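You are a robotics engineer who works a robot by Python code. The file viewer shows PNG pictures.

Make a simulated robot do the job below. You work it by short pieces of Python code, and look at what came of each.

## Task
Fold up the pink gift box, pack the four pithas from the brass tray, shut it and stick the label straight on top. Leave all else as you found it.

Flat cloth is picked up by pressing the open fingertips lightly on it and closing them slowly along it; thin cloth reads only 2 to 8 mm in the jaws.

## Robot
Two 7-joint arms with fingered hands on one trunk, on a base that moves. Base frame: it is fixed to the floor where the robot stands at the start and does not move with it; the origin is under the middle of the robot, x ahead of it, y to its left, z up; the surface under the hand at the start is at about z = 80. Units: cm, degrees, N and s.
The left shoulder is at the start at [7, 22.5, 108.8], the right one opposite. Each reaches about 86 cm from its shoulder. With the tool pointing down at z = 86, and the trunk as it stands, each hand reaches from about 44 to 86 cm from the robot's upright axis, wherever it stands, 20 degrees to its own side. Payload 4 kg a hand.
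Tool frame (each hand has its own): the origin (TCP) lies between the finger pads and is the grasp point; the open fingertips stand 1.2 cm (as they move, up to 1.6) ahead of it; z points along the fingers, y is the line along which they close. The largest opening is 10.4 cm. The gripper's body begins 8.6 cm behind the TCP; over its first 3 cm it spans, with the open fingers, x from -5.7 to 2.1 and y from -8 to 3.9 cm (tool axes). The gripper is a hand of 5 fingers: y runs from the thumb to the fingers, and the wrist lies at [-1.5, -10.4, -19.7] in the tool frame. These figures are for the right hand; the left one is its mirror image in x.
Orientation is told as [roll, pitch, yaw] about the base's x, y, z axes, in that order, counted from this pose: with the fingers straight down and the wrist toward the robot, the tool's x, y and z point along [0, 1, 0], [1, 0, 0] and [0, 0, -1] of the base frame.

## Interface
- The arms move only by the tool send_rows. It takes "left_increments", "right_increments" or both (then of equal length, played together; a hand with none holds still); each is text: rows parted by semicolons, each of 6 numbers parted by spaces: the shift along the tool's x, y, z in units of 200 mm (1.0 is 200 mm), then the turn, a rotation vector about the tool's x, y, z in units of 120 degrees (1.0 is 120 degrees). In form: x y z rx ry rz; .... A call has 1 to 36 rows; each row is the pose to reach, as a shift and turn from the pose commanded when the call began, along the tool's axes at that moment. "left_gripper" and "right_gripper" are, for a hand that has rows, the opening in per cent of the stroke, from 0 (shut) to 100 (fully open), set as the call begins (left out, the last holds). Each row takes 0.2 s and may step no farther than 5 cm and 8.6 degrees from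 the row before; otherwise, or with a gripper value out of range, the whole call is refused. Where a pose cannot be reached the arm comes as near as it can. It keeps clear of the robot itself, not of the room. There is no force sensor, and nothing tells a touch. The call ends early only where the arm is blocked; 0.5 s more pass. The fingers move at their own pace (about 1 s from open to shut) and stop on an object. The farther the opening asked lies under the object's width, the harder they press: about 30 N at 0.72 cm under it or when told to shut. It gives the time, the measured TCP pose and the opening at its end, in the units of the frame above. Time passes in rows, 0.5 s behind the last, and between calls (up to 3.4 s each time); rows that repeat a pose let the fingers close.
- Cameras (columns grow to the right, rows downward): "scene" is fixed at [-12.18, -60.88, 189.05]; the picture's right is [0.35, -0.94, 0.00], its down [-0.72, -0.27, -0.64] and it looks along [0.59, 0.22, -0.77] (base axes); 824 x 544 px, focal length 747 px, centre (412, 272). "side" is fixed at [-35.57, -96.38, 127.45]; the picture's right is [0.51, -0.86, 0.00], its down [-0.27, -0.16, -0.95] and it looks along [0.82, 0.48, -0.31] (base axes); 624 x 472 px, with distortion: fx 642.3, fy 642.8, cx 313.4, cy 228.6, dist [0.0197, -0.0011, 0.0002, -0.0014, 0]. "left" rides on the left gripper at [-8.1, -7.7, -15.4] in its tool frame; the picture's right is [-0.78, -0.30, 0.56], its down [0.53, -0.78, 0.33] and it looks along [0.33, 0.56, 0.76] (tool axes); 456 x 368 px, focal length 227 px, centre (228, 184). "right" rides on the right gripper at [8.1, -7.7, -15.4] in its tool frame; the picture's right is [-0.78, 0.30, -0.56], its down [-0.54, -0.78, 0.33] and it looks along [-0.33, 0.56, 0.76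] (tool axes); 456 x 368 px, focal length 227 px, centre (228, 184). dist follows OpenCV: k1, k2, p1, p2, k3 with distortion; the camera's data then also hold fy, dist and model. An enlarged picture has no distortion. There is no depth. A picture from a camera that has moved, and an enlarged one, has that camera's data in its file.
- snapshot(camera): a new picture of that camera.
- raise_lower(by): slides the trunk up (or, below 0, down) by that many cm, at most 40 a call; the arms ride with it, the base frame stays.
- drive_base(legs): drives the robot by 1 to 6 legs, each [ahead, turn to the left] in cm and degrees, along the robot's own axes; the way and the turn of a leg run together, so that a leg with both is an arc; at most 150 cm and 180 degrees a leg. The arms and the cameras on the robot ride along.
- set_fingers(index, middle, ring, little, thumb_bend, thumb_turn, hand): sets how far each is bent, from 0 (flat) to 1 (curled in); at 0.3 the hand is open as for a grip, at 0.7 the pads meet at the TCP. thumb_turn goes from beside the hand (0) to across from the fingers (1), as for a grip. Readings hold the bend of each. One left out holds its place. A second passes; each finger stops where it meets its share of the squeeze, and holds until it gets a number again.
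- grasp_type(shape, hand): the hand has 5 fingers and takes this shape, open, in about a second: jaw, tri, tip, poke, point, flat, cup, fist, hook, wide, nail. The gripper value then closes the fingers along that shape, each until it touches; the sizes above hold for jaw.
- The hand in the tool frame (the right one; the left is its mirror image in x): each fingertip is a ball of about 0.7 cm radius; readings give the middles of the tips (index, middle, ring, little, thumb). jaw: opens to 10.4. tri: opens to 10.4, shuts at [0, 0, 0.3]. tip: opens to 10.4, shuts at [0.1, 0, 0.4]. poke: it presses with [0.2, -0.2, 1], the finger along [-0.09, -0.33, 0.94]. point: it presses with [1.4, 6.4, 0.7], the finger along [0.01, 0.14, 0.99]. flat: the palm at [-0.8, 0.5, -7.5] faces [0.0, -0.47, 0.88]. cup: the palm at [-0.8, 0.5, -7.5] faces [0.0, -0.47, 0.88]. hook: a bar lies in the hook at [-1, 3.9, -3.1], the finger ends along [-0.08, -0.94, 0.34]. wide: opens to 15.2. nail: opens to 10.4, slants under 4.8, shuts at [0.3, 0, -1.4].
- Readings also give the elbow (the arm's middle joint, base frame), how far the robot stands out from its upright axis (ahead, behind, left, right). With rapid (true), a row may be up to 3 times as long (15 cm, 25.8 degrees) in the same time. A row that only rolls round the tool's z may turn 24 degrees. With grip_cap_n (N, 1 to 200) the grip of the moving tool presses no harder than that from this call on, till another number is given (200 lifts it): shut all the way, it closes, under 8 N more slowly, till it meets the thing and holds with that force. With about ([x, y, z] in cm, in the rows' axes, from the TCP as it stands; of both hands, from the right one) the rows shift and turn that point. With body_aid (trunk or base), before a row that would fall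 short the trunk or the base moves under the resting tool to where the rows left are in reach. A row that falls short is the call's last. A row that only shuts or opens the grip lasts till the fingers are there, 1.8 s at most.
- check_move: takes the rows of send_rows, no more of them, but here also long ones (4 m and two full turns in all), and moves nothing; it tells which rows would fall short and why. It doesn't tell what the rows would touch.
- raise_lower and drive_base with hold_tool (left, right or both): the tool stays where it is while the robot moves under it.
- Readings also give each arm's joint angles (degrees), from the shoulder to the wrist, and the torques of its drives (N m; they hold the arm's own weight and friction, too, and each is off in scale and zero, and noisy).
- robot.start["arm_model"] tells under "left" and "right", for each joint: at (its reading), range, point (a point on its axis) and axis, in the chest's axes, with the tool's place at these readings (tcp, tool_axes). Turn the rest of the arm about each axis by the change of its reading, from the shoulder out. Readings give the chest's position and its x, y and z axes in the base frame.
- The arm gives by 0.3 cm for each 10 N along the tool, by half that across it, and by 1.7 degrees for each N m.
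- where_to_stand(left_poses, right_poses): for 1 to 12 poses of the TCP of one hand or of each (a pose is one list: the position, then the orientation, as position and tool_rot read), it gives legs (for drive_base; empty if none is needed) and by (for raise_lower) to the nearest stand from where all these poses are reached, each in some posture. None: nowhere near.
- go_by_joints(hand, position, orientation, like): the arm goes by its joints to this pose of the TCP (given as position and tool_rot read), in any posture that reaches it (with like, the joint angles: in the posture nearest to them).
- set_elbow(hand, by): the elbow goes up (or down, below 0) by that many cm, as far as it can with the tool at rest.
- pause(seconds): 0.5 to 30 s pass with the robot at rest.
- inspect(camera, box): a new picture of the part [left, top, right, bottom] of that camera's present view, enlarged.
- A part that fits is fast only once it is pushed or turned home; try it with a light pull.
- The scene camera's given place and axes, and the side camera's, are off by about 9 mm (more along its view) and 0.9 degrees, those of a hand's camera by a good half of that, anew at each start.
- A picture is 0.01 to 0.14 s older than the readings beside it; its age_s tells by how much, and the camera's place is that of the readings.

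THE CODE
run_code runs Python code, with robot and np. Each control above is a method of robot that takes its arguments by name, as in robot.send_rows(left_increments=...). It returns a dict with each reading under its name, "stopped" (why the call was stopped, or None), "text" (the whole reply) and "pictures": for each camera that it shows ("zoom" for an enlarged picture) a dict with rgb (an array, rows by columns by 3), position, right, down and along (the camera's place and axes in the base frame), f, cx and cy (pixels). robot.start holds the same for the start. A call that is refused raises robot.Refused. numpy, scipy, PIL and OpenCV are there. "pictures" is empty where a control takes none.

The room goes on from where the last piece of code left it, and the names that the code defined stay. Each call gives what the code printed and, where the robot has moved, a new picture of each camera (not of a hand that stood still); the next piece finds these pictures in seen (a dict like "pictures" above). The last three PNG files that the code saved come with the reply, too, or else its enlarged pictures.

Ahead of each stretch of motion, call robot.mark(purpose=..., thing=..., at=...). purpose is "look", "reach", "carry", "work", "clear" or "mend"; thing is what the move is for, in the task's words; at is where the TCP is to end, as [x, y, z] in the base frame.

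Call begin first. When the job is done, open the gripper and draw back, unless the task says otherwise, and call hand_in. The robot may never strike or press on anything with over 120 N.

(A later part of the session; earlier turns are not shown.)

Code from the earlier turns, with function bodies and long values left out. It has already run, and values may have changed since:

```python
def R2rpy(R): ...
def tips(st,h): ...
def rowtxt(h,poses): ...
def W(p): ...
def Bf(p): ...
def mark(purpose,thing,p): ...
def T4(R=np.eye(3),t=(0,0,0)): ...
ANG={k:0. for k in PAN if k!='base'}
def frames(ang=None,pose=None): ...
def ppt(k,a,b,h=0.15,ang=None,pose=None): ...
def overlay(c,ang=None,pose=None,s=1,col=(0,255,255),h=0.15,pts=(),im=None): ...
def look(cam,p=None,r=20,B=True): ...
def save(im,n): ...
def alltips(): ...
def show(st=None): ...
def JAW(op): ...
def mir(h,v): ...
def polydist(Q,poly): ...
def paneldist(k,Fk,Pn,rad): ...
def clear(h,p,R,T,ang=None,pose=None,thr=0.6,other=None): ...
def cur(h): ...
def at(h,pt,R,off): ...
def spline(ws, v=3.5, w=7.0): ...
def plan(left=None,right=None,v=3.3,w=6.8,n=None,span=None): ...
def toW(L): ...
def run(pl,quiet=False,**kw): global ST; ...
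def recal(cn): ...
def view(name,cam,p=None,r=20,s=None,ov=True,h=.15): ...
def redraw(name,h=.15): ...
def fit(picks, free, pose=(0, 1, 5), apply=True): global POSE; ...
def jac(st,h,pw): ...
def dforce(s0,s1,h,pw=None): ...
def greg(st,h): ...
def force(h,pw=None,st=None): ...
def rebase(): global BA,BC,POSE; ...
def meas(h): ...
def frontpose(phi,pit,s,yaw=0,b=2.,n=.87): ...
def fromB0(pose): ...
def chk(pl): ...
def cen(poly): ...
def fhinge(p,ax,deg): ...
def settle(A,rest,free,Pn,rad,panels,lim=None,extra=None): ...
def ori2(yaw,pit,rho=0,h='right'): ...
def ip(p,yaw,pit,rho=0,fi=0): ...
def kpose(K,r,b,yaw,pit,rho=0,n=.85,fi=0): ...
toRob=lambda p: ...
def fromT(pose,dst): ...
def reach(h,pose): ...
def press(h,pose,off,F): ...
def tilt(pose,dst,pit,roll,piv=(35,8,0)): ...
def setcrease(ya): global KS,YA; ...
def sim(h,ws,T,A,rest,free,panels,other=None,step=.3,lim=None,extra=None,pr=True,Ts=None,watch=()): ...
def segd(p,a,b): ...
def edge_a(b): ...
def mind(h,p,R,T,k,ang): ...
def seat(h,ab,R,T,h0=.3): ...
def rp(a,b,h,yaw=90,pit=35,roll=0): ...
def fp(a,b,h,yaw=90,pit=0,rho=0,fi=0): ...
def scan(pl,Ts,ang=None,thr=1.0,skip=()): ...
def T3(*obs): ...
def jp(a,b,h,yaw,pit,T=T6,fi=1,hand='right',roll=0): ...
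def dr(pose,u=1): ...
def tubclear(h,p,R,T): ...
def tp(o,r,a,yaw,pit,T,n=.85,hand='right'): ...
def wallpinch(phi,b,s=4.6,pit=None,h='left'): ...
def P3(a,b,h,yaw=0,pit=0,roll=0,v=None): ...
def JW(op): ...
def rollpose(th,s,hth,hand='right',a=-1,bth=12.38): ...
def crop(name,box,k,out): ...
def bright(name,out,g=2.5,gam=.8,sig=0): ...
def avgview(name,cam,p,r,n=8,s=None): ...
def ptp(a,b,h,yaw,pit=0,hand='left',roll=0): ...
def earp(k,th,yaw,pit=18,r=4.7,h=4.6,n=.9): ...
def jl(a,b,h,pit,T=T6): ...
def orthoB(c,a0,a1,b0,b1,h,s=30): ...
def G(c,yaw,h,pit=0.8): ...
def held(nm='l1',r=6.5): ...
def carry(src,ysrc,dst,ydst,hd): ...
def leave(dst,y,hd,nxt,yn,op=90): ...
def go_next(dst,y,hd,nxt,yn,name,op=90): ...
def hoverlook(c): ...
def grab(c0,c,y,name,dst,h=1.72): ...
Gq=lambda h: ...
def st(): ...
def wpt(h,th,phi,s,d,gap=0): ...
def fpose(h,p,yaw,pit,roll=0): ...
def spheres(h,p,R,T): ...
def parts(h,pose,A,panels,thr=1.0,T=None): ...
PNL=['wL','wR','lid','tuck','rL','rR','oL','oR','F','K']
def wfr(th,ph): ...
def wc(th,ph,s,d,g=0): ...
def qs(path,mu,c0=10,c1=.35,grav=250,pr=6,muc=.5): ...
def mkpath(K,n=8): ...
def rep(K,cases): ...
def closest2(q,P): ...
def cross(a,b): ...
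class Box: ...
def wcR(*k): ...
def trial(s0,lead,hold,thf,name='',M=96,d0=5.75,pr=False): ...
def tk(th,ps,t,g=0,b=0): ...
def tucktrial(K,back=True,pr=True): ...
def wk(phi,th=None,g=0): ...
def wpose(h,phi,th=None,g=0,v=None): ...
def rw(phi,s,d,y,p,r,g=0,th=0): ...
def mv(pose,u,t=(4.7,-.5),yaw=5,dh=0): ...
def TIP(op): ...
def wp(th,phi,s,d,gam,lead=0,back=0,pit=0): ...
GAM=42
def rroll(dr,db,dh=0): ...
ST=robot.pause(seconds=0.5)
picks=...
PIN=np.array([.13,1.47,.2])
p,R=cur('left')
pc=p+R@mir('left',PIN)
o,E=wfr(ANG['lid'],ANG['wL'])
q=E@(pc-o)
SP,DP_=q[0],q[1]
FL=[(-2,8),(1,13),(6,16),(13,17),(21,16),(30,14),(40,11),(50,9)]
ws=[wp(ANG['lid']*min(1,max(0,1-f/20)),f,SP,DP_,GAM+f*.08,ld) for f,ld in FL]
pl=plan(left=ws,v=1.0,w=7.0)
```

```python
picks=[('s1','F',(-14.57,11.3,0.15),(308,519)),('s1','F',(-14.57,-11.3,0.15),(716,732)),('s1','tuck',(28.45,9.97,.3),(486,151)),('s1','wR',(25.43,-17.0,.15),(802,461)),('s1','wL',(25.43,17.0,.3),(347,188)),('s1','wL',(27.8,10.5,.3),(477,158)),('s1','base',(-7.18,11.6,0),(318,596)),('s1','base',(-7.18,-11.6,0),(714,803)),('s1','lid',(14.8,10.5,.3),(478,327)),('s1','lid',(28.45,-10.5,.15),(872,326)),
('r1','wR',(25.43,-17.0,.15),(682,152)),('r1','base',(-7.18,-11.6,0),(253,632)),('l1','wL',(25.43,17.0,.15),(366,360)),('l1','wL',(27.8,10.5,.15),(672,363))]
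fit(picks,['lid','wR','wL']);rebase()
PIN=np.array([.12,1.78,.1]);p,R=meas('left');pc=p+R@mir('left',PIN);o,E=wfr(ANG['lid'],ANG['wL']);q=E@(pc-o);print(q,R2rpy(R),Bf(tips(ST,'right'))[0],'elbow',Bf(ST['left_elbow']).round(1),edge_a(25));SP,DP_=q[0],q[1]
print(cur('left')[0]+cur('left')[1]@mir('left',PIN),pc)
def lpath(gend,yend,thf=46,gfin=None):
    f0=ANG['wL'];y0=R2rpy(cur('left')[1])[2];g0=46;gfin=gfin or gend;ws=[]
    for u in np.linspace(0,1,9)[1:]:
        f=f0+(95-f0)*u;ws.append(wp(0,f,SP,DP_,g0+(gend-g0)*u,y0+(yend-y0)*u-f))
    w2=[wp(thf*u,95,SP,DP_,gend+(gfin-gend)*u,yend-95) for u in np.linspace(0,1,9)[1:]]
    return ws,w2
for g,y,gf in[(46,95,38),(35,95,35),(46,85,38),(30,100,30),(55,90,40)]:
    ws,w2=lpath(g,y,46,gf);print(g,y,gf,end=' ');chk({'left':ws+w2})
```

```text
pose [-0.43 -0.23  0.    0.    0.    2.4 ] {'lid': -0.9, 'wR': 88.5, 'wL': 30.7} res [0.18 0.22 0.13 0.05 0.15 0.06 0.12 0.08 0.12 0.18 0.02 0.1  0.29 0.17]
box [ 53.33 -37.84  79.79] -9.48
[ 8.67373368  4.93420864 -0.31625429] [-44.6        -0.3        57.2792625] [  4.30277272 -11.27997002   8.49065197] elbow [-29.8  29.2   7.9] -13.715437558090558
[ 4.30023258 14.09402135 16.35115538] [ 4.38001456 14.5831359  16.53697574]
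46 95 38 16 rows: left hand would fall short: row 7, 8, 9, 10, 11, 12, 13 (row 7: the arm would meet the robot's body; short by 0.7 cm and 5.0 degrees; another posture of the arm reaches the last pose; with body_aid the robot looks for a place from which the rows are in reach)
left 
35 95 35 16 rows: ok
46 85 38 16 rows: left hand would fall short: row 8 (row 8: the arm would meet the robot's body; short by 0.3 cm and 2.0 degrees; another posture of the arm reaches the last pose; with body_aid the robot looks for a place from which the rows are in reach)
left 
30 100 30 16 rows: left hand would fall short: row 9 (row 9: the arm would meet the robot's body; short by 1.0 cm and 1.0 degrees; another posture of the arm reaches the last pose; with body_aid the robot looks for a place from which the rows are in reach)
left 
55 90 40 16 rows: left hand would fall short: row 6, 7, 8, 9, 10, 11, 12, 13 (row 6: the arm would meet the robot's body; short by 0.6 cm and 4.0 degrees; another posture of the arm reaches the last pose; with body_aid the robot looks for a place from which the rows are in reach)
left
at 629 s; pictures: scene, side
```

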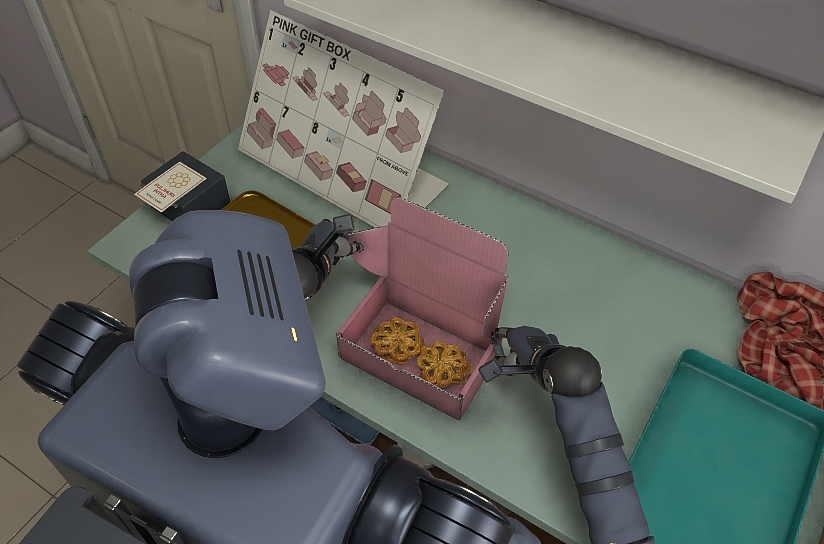

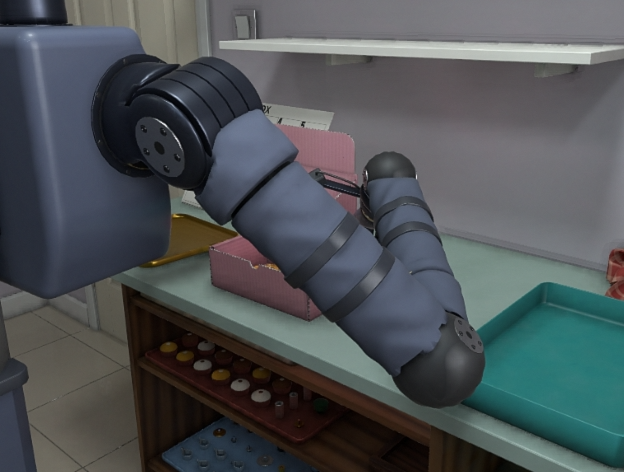

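```python
def lpath(gend,yend,thf=47,gfin=None,fe=98):
    f0=ANG['wL']+7;y0=R2rpy(cur('left')[1])[2];g0=46;gfin=gfin or gend;ws=[]
    for u in np.linspace(0,1,10)[1:]:
        f=f0+(fe-f0)*u;ws.append(wp(0,f,SP,DP_,g0+(gend-g0)*u,y0+(yend-y0)*u-f))
    w2=[wp(thf*u,fe,SP,DP_,gend+(gfin-gend)*u,yend-fe) for u in np.linspace(0,1,11)[1:]]
    return ws,w2
for g,y,gf in[(37,88,34),(35,88,34),(35,84,34)]:
    ws,w2=lpath(g,y,47,gf);print(g,y,gf,end=' ')
    if chk({'left':ws+w2}): break
Tq=TIP(.3)+np.array([[0,1.7,0],[0,0,0],[0,0,0],[0,0,0],[0,1.7,0]])
print([{k:v for k,v in parts('left',w2[i],{'lid':4.7*(i+1),'wL':98,'wR':93},PNL,1.5,T=Tq).items() if not k.startswith('wL')} for i in(5,7,9)])
print([np.round(w[0]+w[1]@mir('left',PIN),2).tolist() for w in ws])
if chk({'left':ws}):
    mark('work','left wing of the gift box lid',ws[-1][0])
    run({'left':ws});st();print(force('right')[0],Bf(ST['left_elbow']).round(1));ANG.update(wL=95,lid=0)
    view('s1','scene',[3,0,12],20);view('l1','left',[5,8,13],13);view('r1','right',[5,-2,12],17)
```

```text
37 88 34 19 rows: ok
[{}, {}, {'rL:index_tip': 1.25, 'rL:ring': 1.21, 'F:ring': 1.28, 'F:little': 0.84}]
[[3.58, 14.03, 16.49], [3.19, 13.6, 16.49], [2.86, 13.13, 16.49], [2.58, 12.63, 16.49], [2.36, 12.09, 16.49], [2.21, 11.54, 16.49], [2.12, 10.97, 16.49], [2.1, 10.39, 16.49], [2.14, 9.81, 16.49]]
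9 rows: ok
t 630.8 stopped None
left B [ 1.92  8.37 16.54] rpy [-53.2   0.1  88.4] err [-0.01  0.33  0.09] [-0.1 -0.2  0.4] open 0.9 tip [0.57, 0.99, 1.0, 1.0, 0.7, 1.0]
   tips [[2.38, 10.79, 16.4], [-3.18, 8.42, 19.26], [-4.85, 8.22, 18.48], [-6.03, 8.05, 17.8], [1.98, 9.51, 16.8]]
   q [19.3, -3.2, -49.3, 119.3, -56.0, -114.8, 118.4] tau [8.8, -6.53, -0.02, 4.5, -0.11, 1.0, -0.13]
right B [  0.16 -15.91   7.9 ] rpy [ 8.8 -3.6 35.1] err [0.16 0.21 0.66] [ 1.1 -1.2 -0.2] open 0.0 point [0.29, 1.0, 1.0, 1.0, 0.98, 0.87]
   tips [[4.47, -11.28, 8.51], [0.36, -17.95, 13.42], [0.98, -19.52, 13.7], [1.74, -20.51, 13.88], [1.76, -13.12, 11.08]]
   q [16.9, 44.0, -22.5, 124.6, 52.1, -72.3, 13.8] tau [4.8, 9.82, 1.42, 0.93, 0.29, -0.37, -0.34]
630.8 0.9 [[-0.12, 2.43, 0.4], [0.88, -0.1, -5.71], [-0.23, 1.14, -0.13]] [ 1.92  8.37 16.54] [-1.1 -4.5  1.4] [16.4  19.26 16.8 ]
[-2.2 -0.  -8.3] [-28.8  18.1   7.4]
at 631 s; pictures: scene, right, left, side, s1.png, l1.png, r1.png
```

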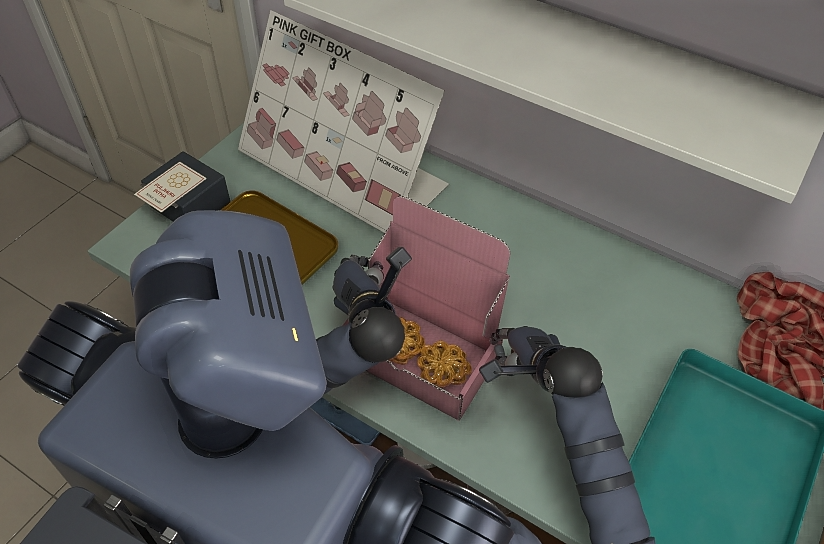

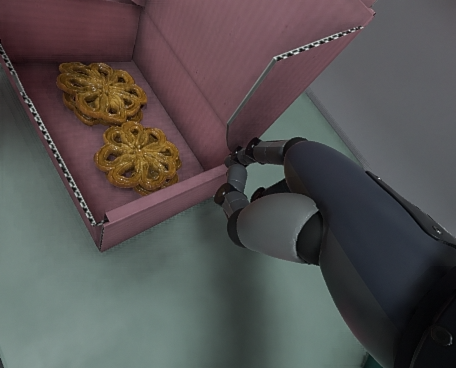

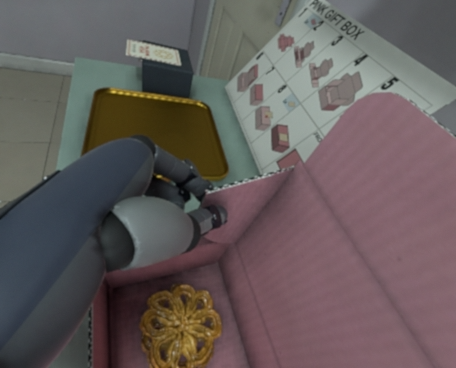

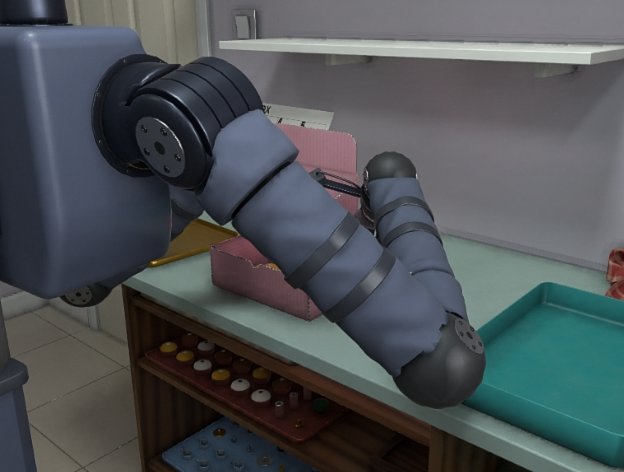

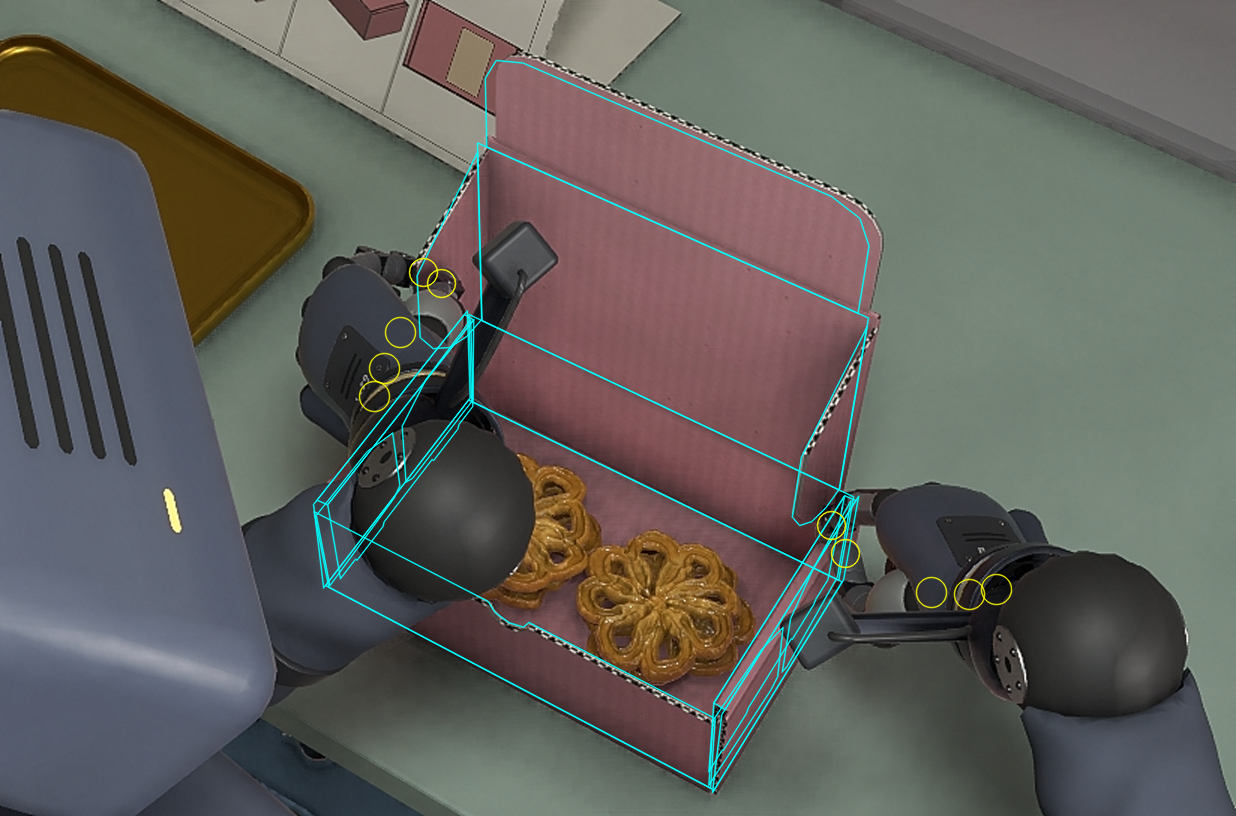

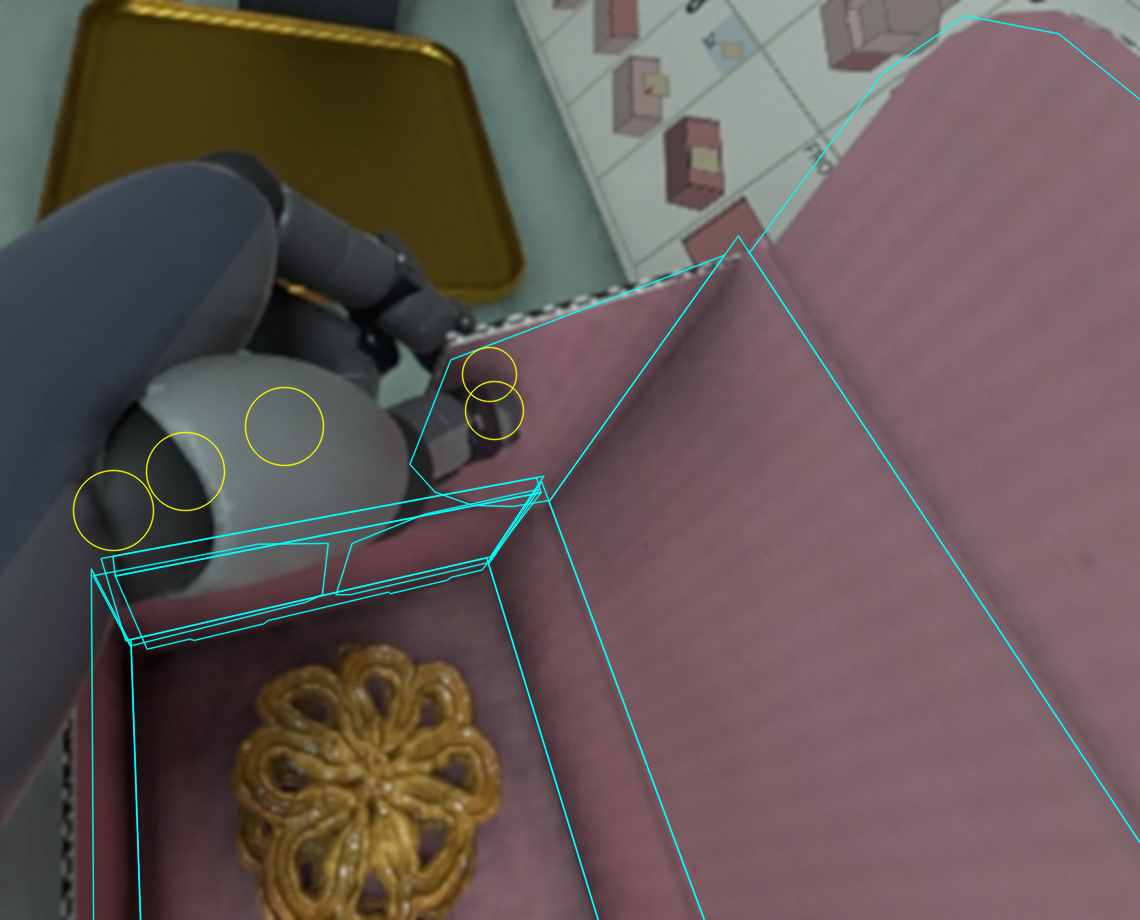

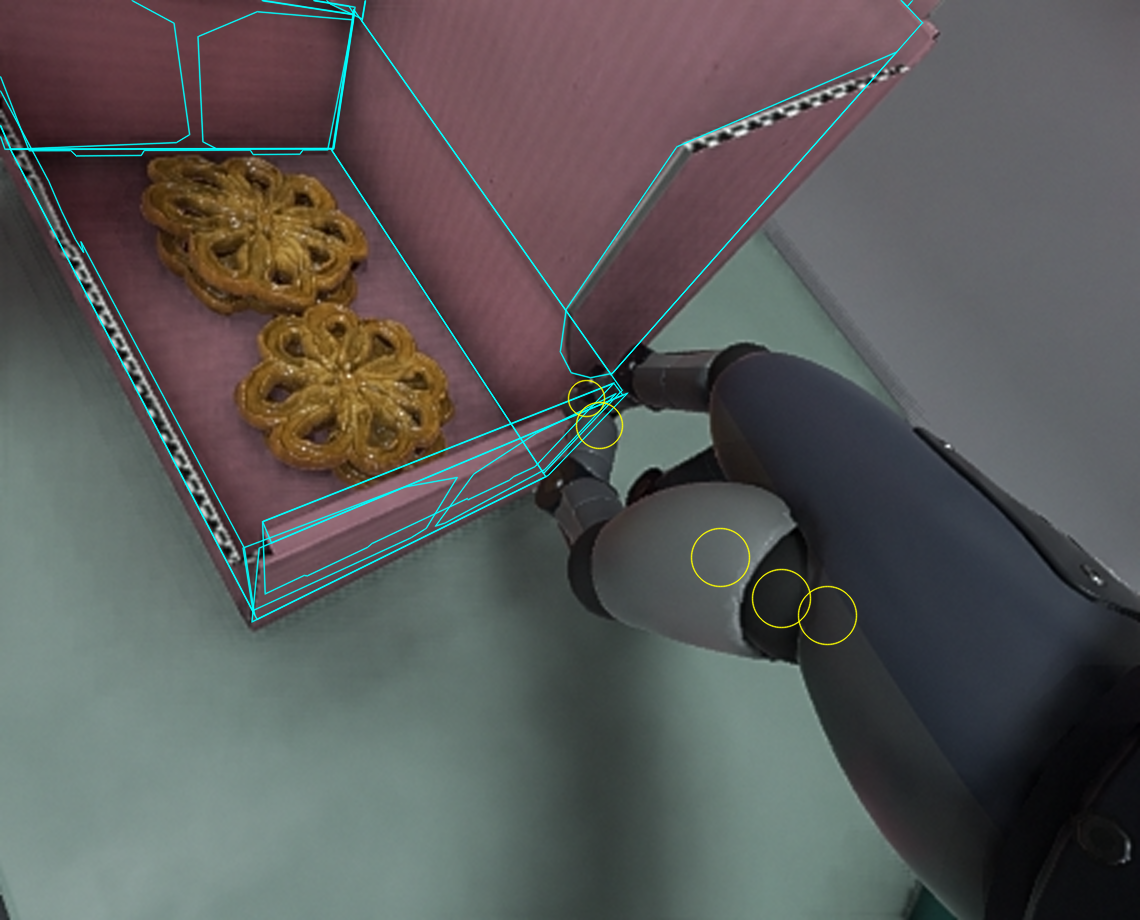

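```python
pl={'left':w2[:4]}
if chk(pl):
    mark('work','lid of the gift box',w2[-1][0])
    run(pl,grip_cap_n=14);st();print(force('right')[0],Bf(ST['left_elbow']).round(1));ANG.update(wL=94,lid=18,wR=92)
    view('s1','scene',[2,-10.5,11],7,ov=False);view('l1','left',[3,10,10],7,ov=False);view('s2','scene',[3,0,12],20)
```

```text
4 rows: ok
t 632.1 stopped None
left B [-0.38  8.29 14.88] rpy [-54.9   0.1  88.3] err [0.22 0.25 0.47] [-0.1 -0.7  0.3] open 1.05 tip [0.57, 1.0, 1.0, 1.0, 0.7, 1.0]
   tips [[0.09, 10.71, 14.75], [-5.67, 8.19, 17.46], [-7.2, 8.16, 16.62], [-8.37, 7.98, 15.91], [-0.04, 9.42, 15.29]]
   q [14.4, -1.3, -52.2, 122.0, -59.2, -113.4, 121.5] tau [2.87, -4.19, -0.85, 2.54, 0.73, -1.12, -0.34]
right B [  0.   -15.87   7.8 ] rpy [ 8.5 -3.3 35.4] err [0.   0.25 0.56] [ 0.7 -1.1  0.1] open 9.6 point [0.3, 1.0, 1.0, 1.0, 0.98, 0.87]
   tips [[4.12, -11.23, 8.3], [0.22, -17.86, 13.33], [0.84, -19.43, 13.63], [1.62, -20.41, 13.81], [1.59, -13.05, 10.96]]
   q [17.2, 43.9, -22.9, 124.5, 52.0, -72.8, 13.8] tau [6.23, 10.21, 2.51, 0.88, 0.16, -0.41, -0.16]
632.1 1.05 [[-0.12, 2.43, 0.4], [0.93, -0.26, -5.81], [-0.51, 1.14, 0.01]] [-0.38  8.29 14.88] [-7.3 -2.5 -6.5] [14.75 17.46 15.29]
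[-2.8 -1.8 -5.7] [-31.4  19.    6.1]
at 632 s; pictures: scene, right, left, side, s1.png, l1.png, s2.png
```

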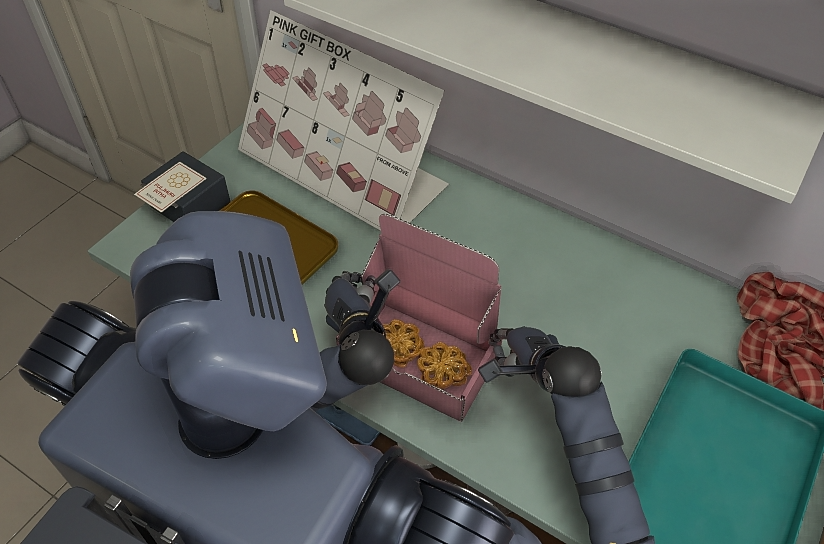

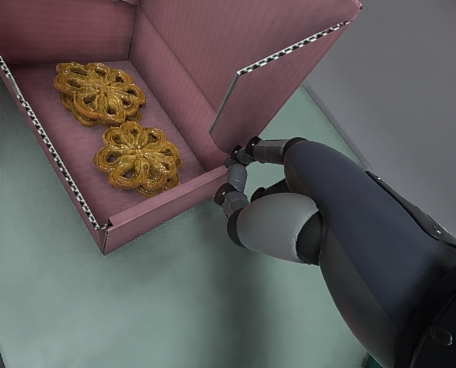

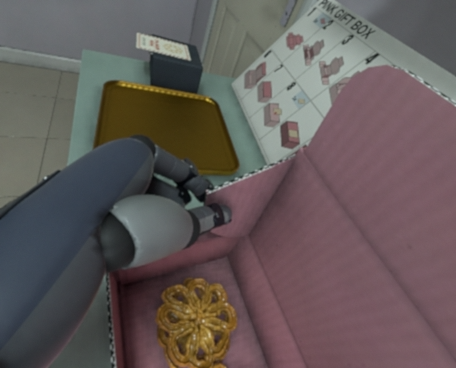

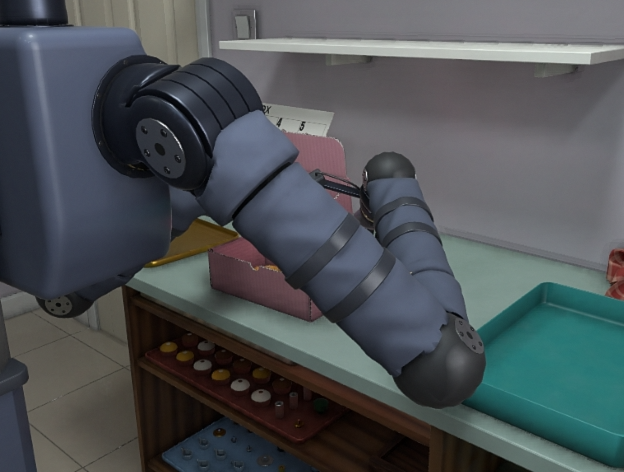

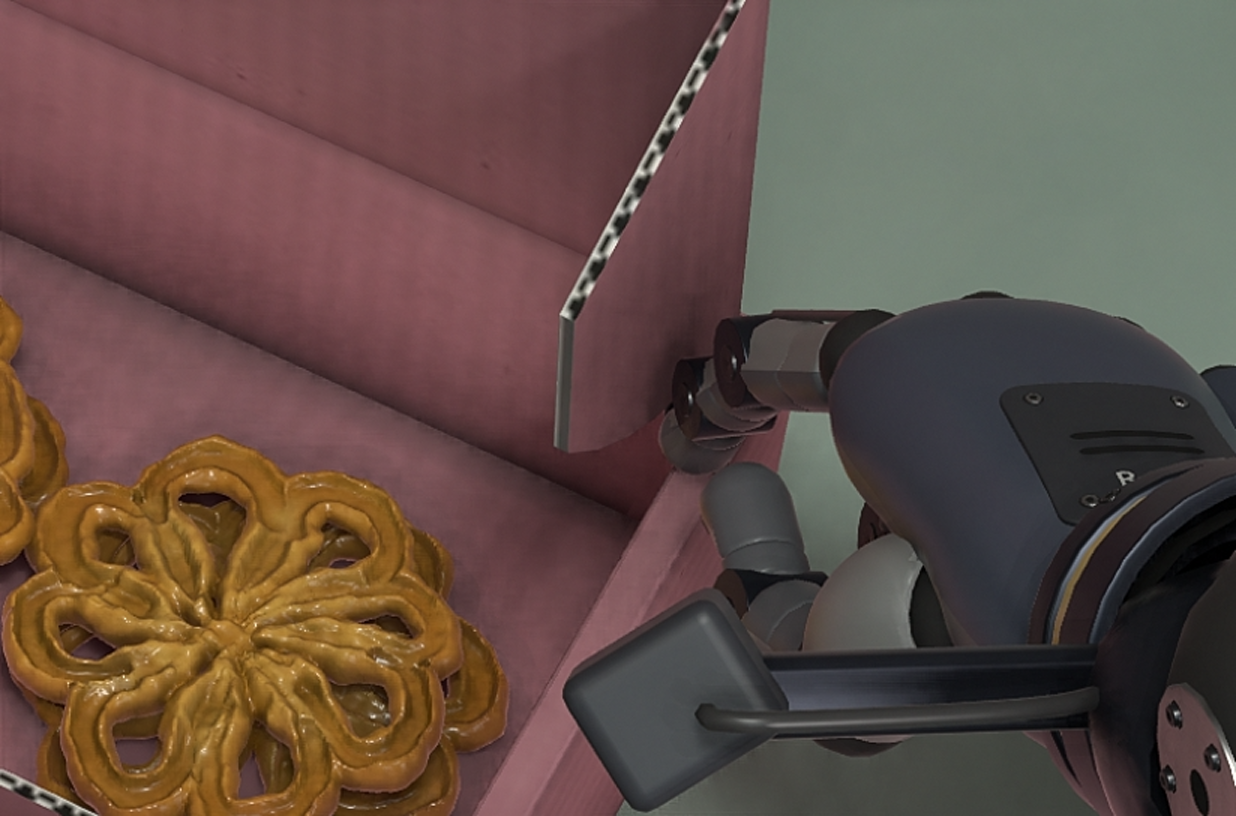

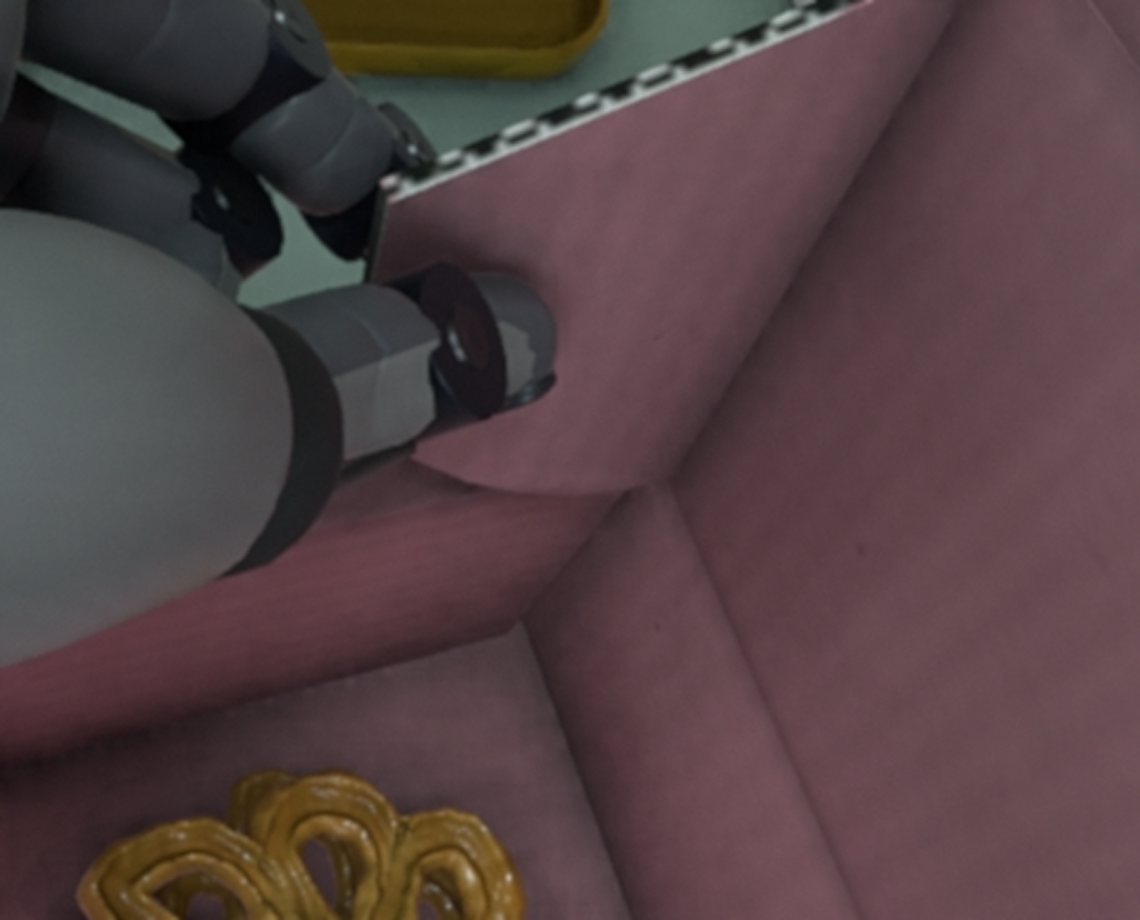

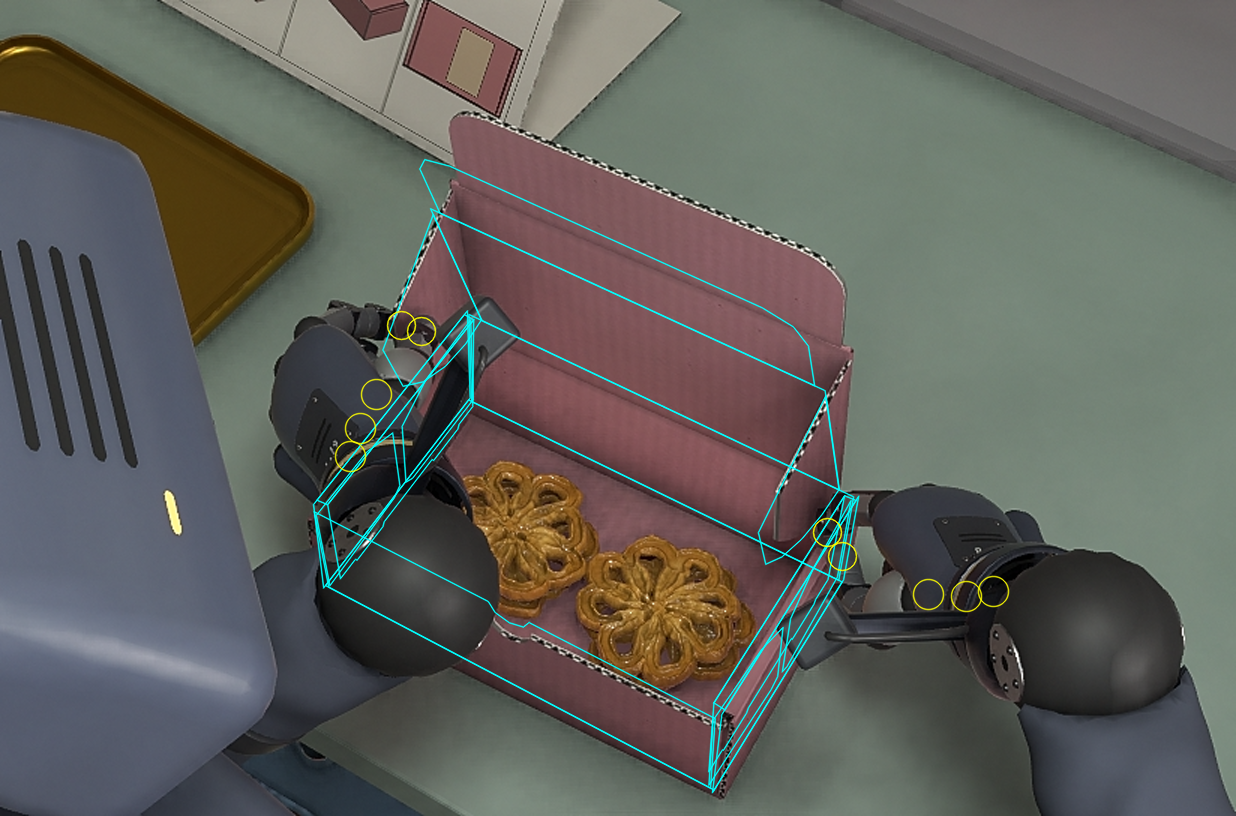

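```python
view('s2','scene',[3,0,12],20,ov=False);view('r1','right',[4,-9,11],9,ov=False);view('s1','scene',[4,-10.5,9.5],3.5,ov=False)
```

```text
at 632 s; pictures: s2.png, r1.png, s1.png
```

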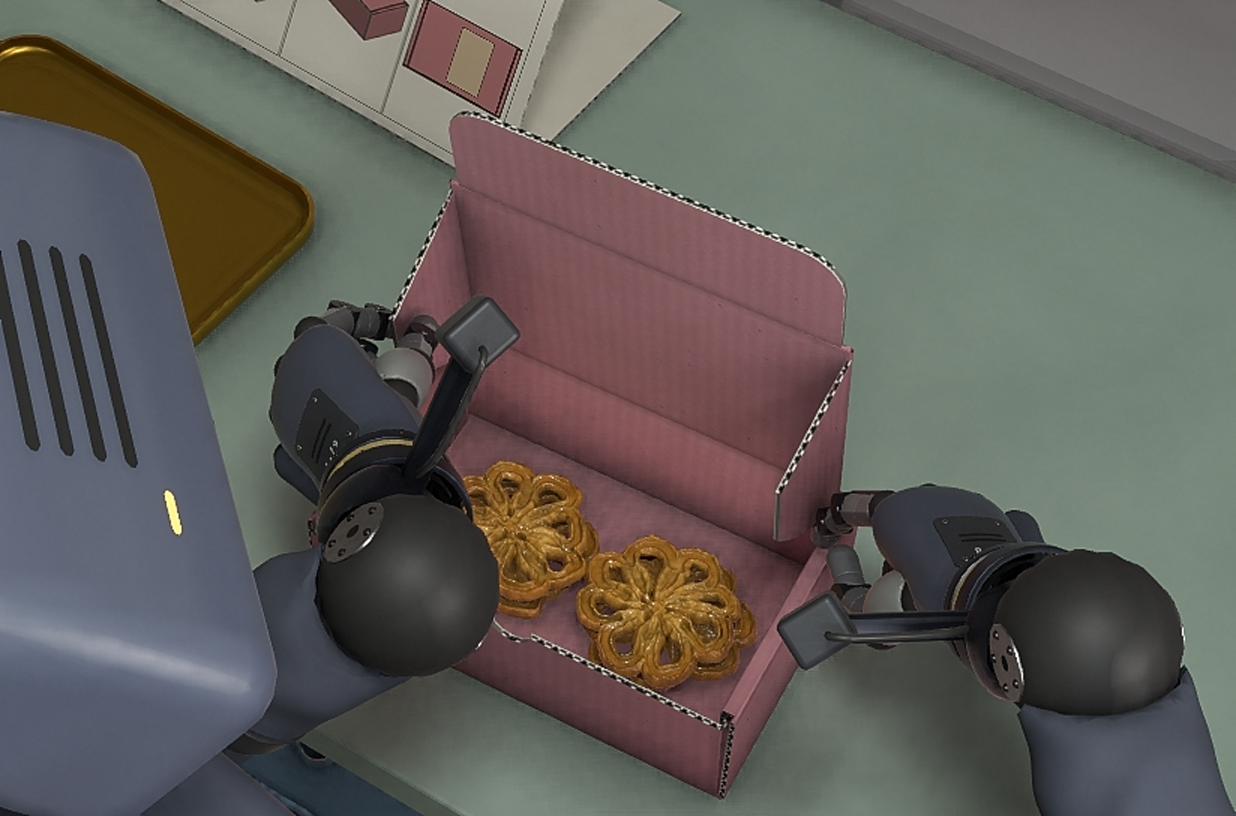

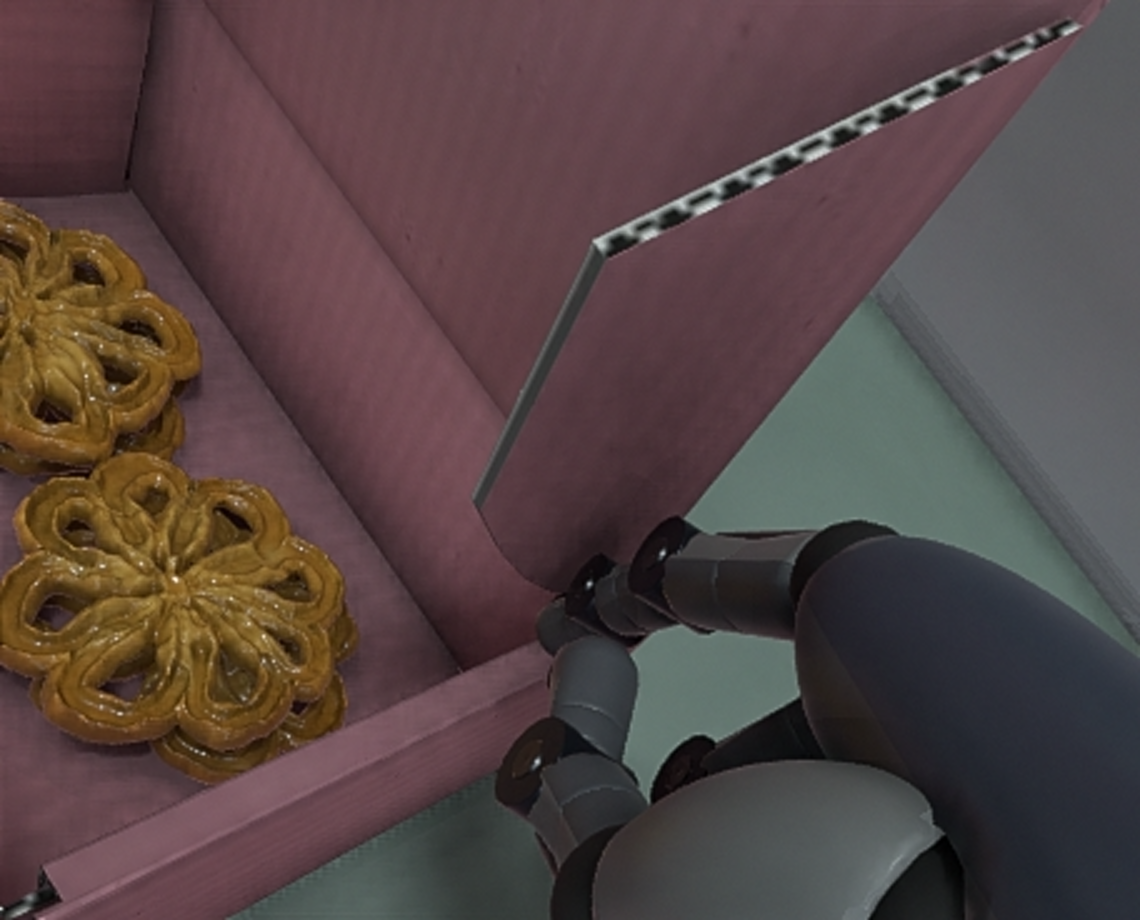

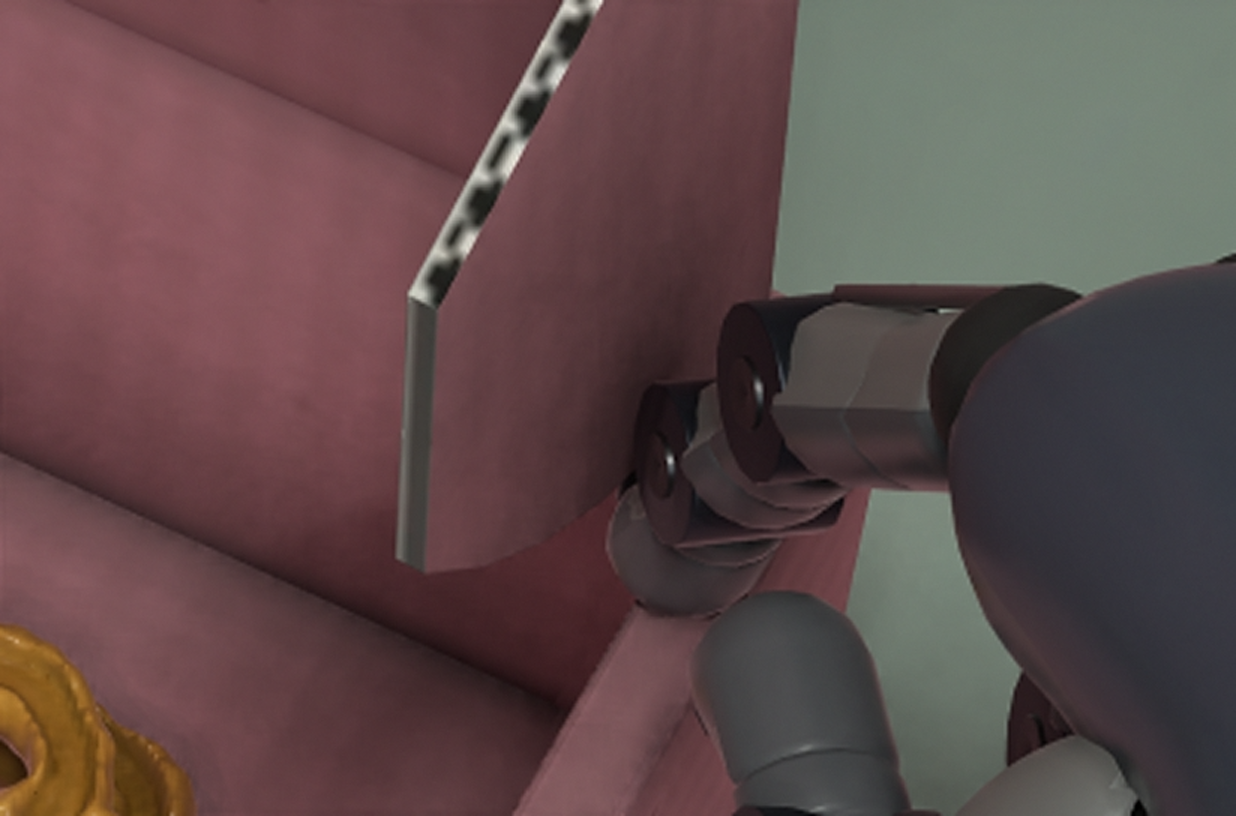

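```python
view('l1','left',[3,6,13],14,ov=False)
picks=[('s2','F',(-14.57,-11.3,0.15),(723,727)),('s2','F',(-14.57,-1.15,0.15),(531,637)),('s2','tuck',(28.45,9.97,.3),(458,183)),('s2','wR',(25.43,-17.0,.15),(779,491)),('s2','wR',(20.7,-17.03,.15),(777,539)),('s2','wL',(25.43,17.0,.15),(395,314)),('s2','wL',(27.8,10.5,.15),(451,193)),('s2','base',(-7.18,-11.6,0),(722,798)),('s2','lid',(28.45,-10.5,.15),(851,350)),('s2','wR',(27.8,-10.5,.15),(848,362)),
('r1','wR',(25.43,-17.0,.15),(599,246)),('r1','wR',(20.7,-17.03,.15),(476,502)),('r1','wR',(27.8,-10.5,.15),(1077,23)),('r1','base',(6.88,10.75,.3),(128,190)),('s1','wR',(25.43,-17.0,.15),(423,299)),('s1','wR',(20.7,-17.03,.15),(411,565))]
fit(picks,['lid','wR','wL'])
F_=frames();print('R finger on wing',((Bf(tips(ST,'right'))[0]-F_['wR'][:3,3])@F_['wR'][:3,:3]).round(2),'L',((Bf(tips(ST,'left'))[[0,4]]-F_['wL'][:3,3])@F_['wL'][:3,:3]).round(2))
view('l2','left',[3,6,13],14);view('r2','right',[4,-9,11],12)
```

```text
pose [-0.59 -0.24  0.    0.    0.    1.87] {'lid': 7.3, 'wR': 93.0, 'wL': 93.4} res [0.05 0.08 0.18 0.01 0.05 0.28 0.23 0.23 0.05 0.23 0.06 0.03 0.01 0.19
 0.07 0.01]
R finger on wing [ 15.52 -13.07  -0.63] L [[22.33 15.55 -0.57]
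 [22.89 15.73  0.7 ]]
at 632 s; pictures: l1.png, l2.png, r2.png
```

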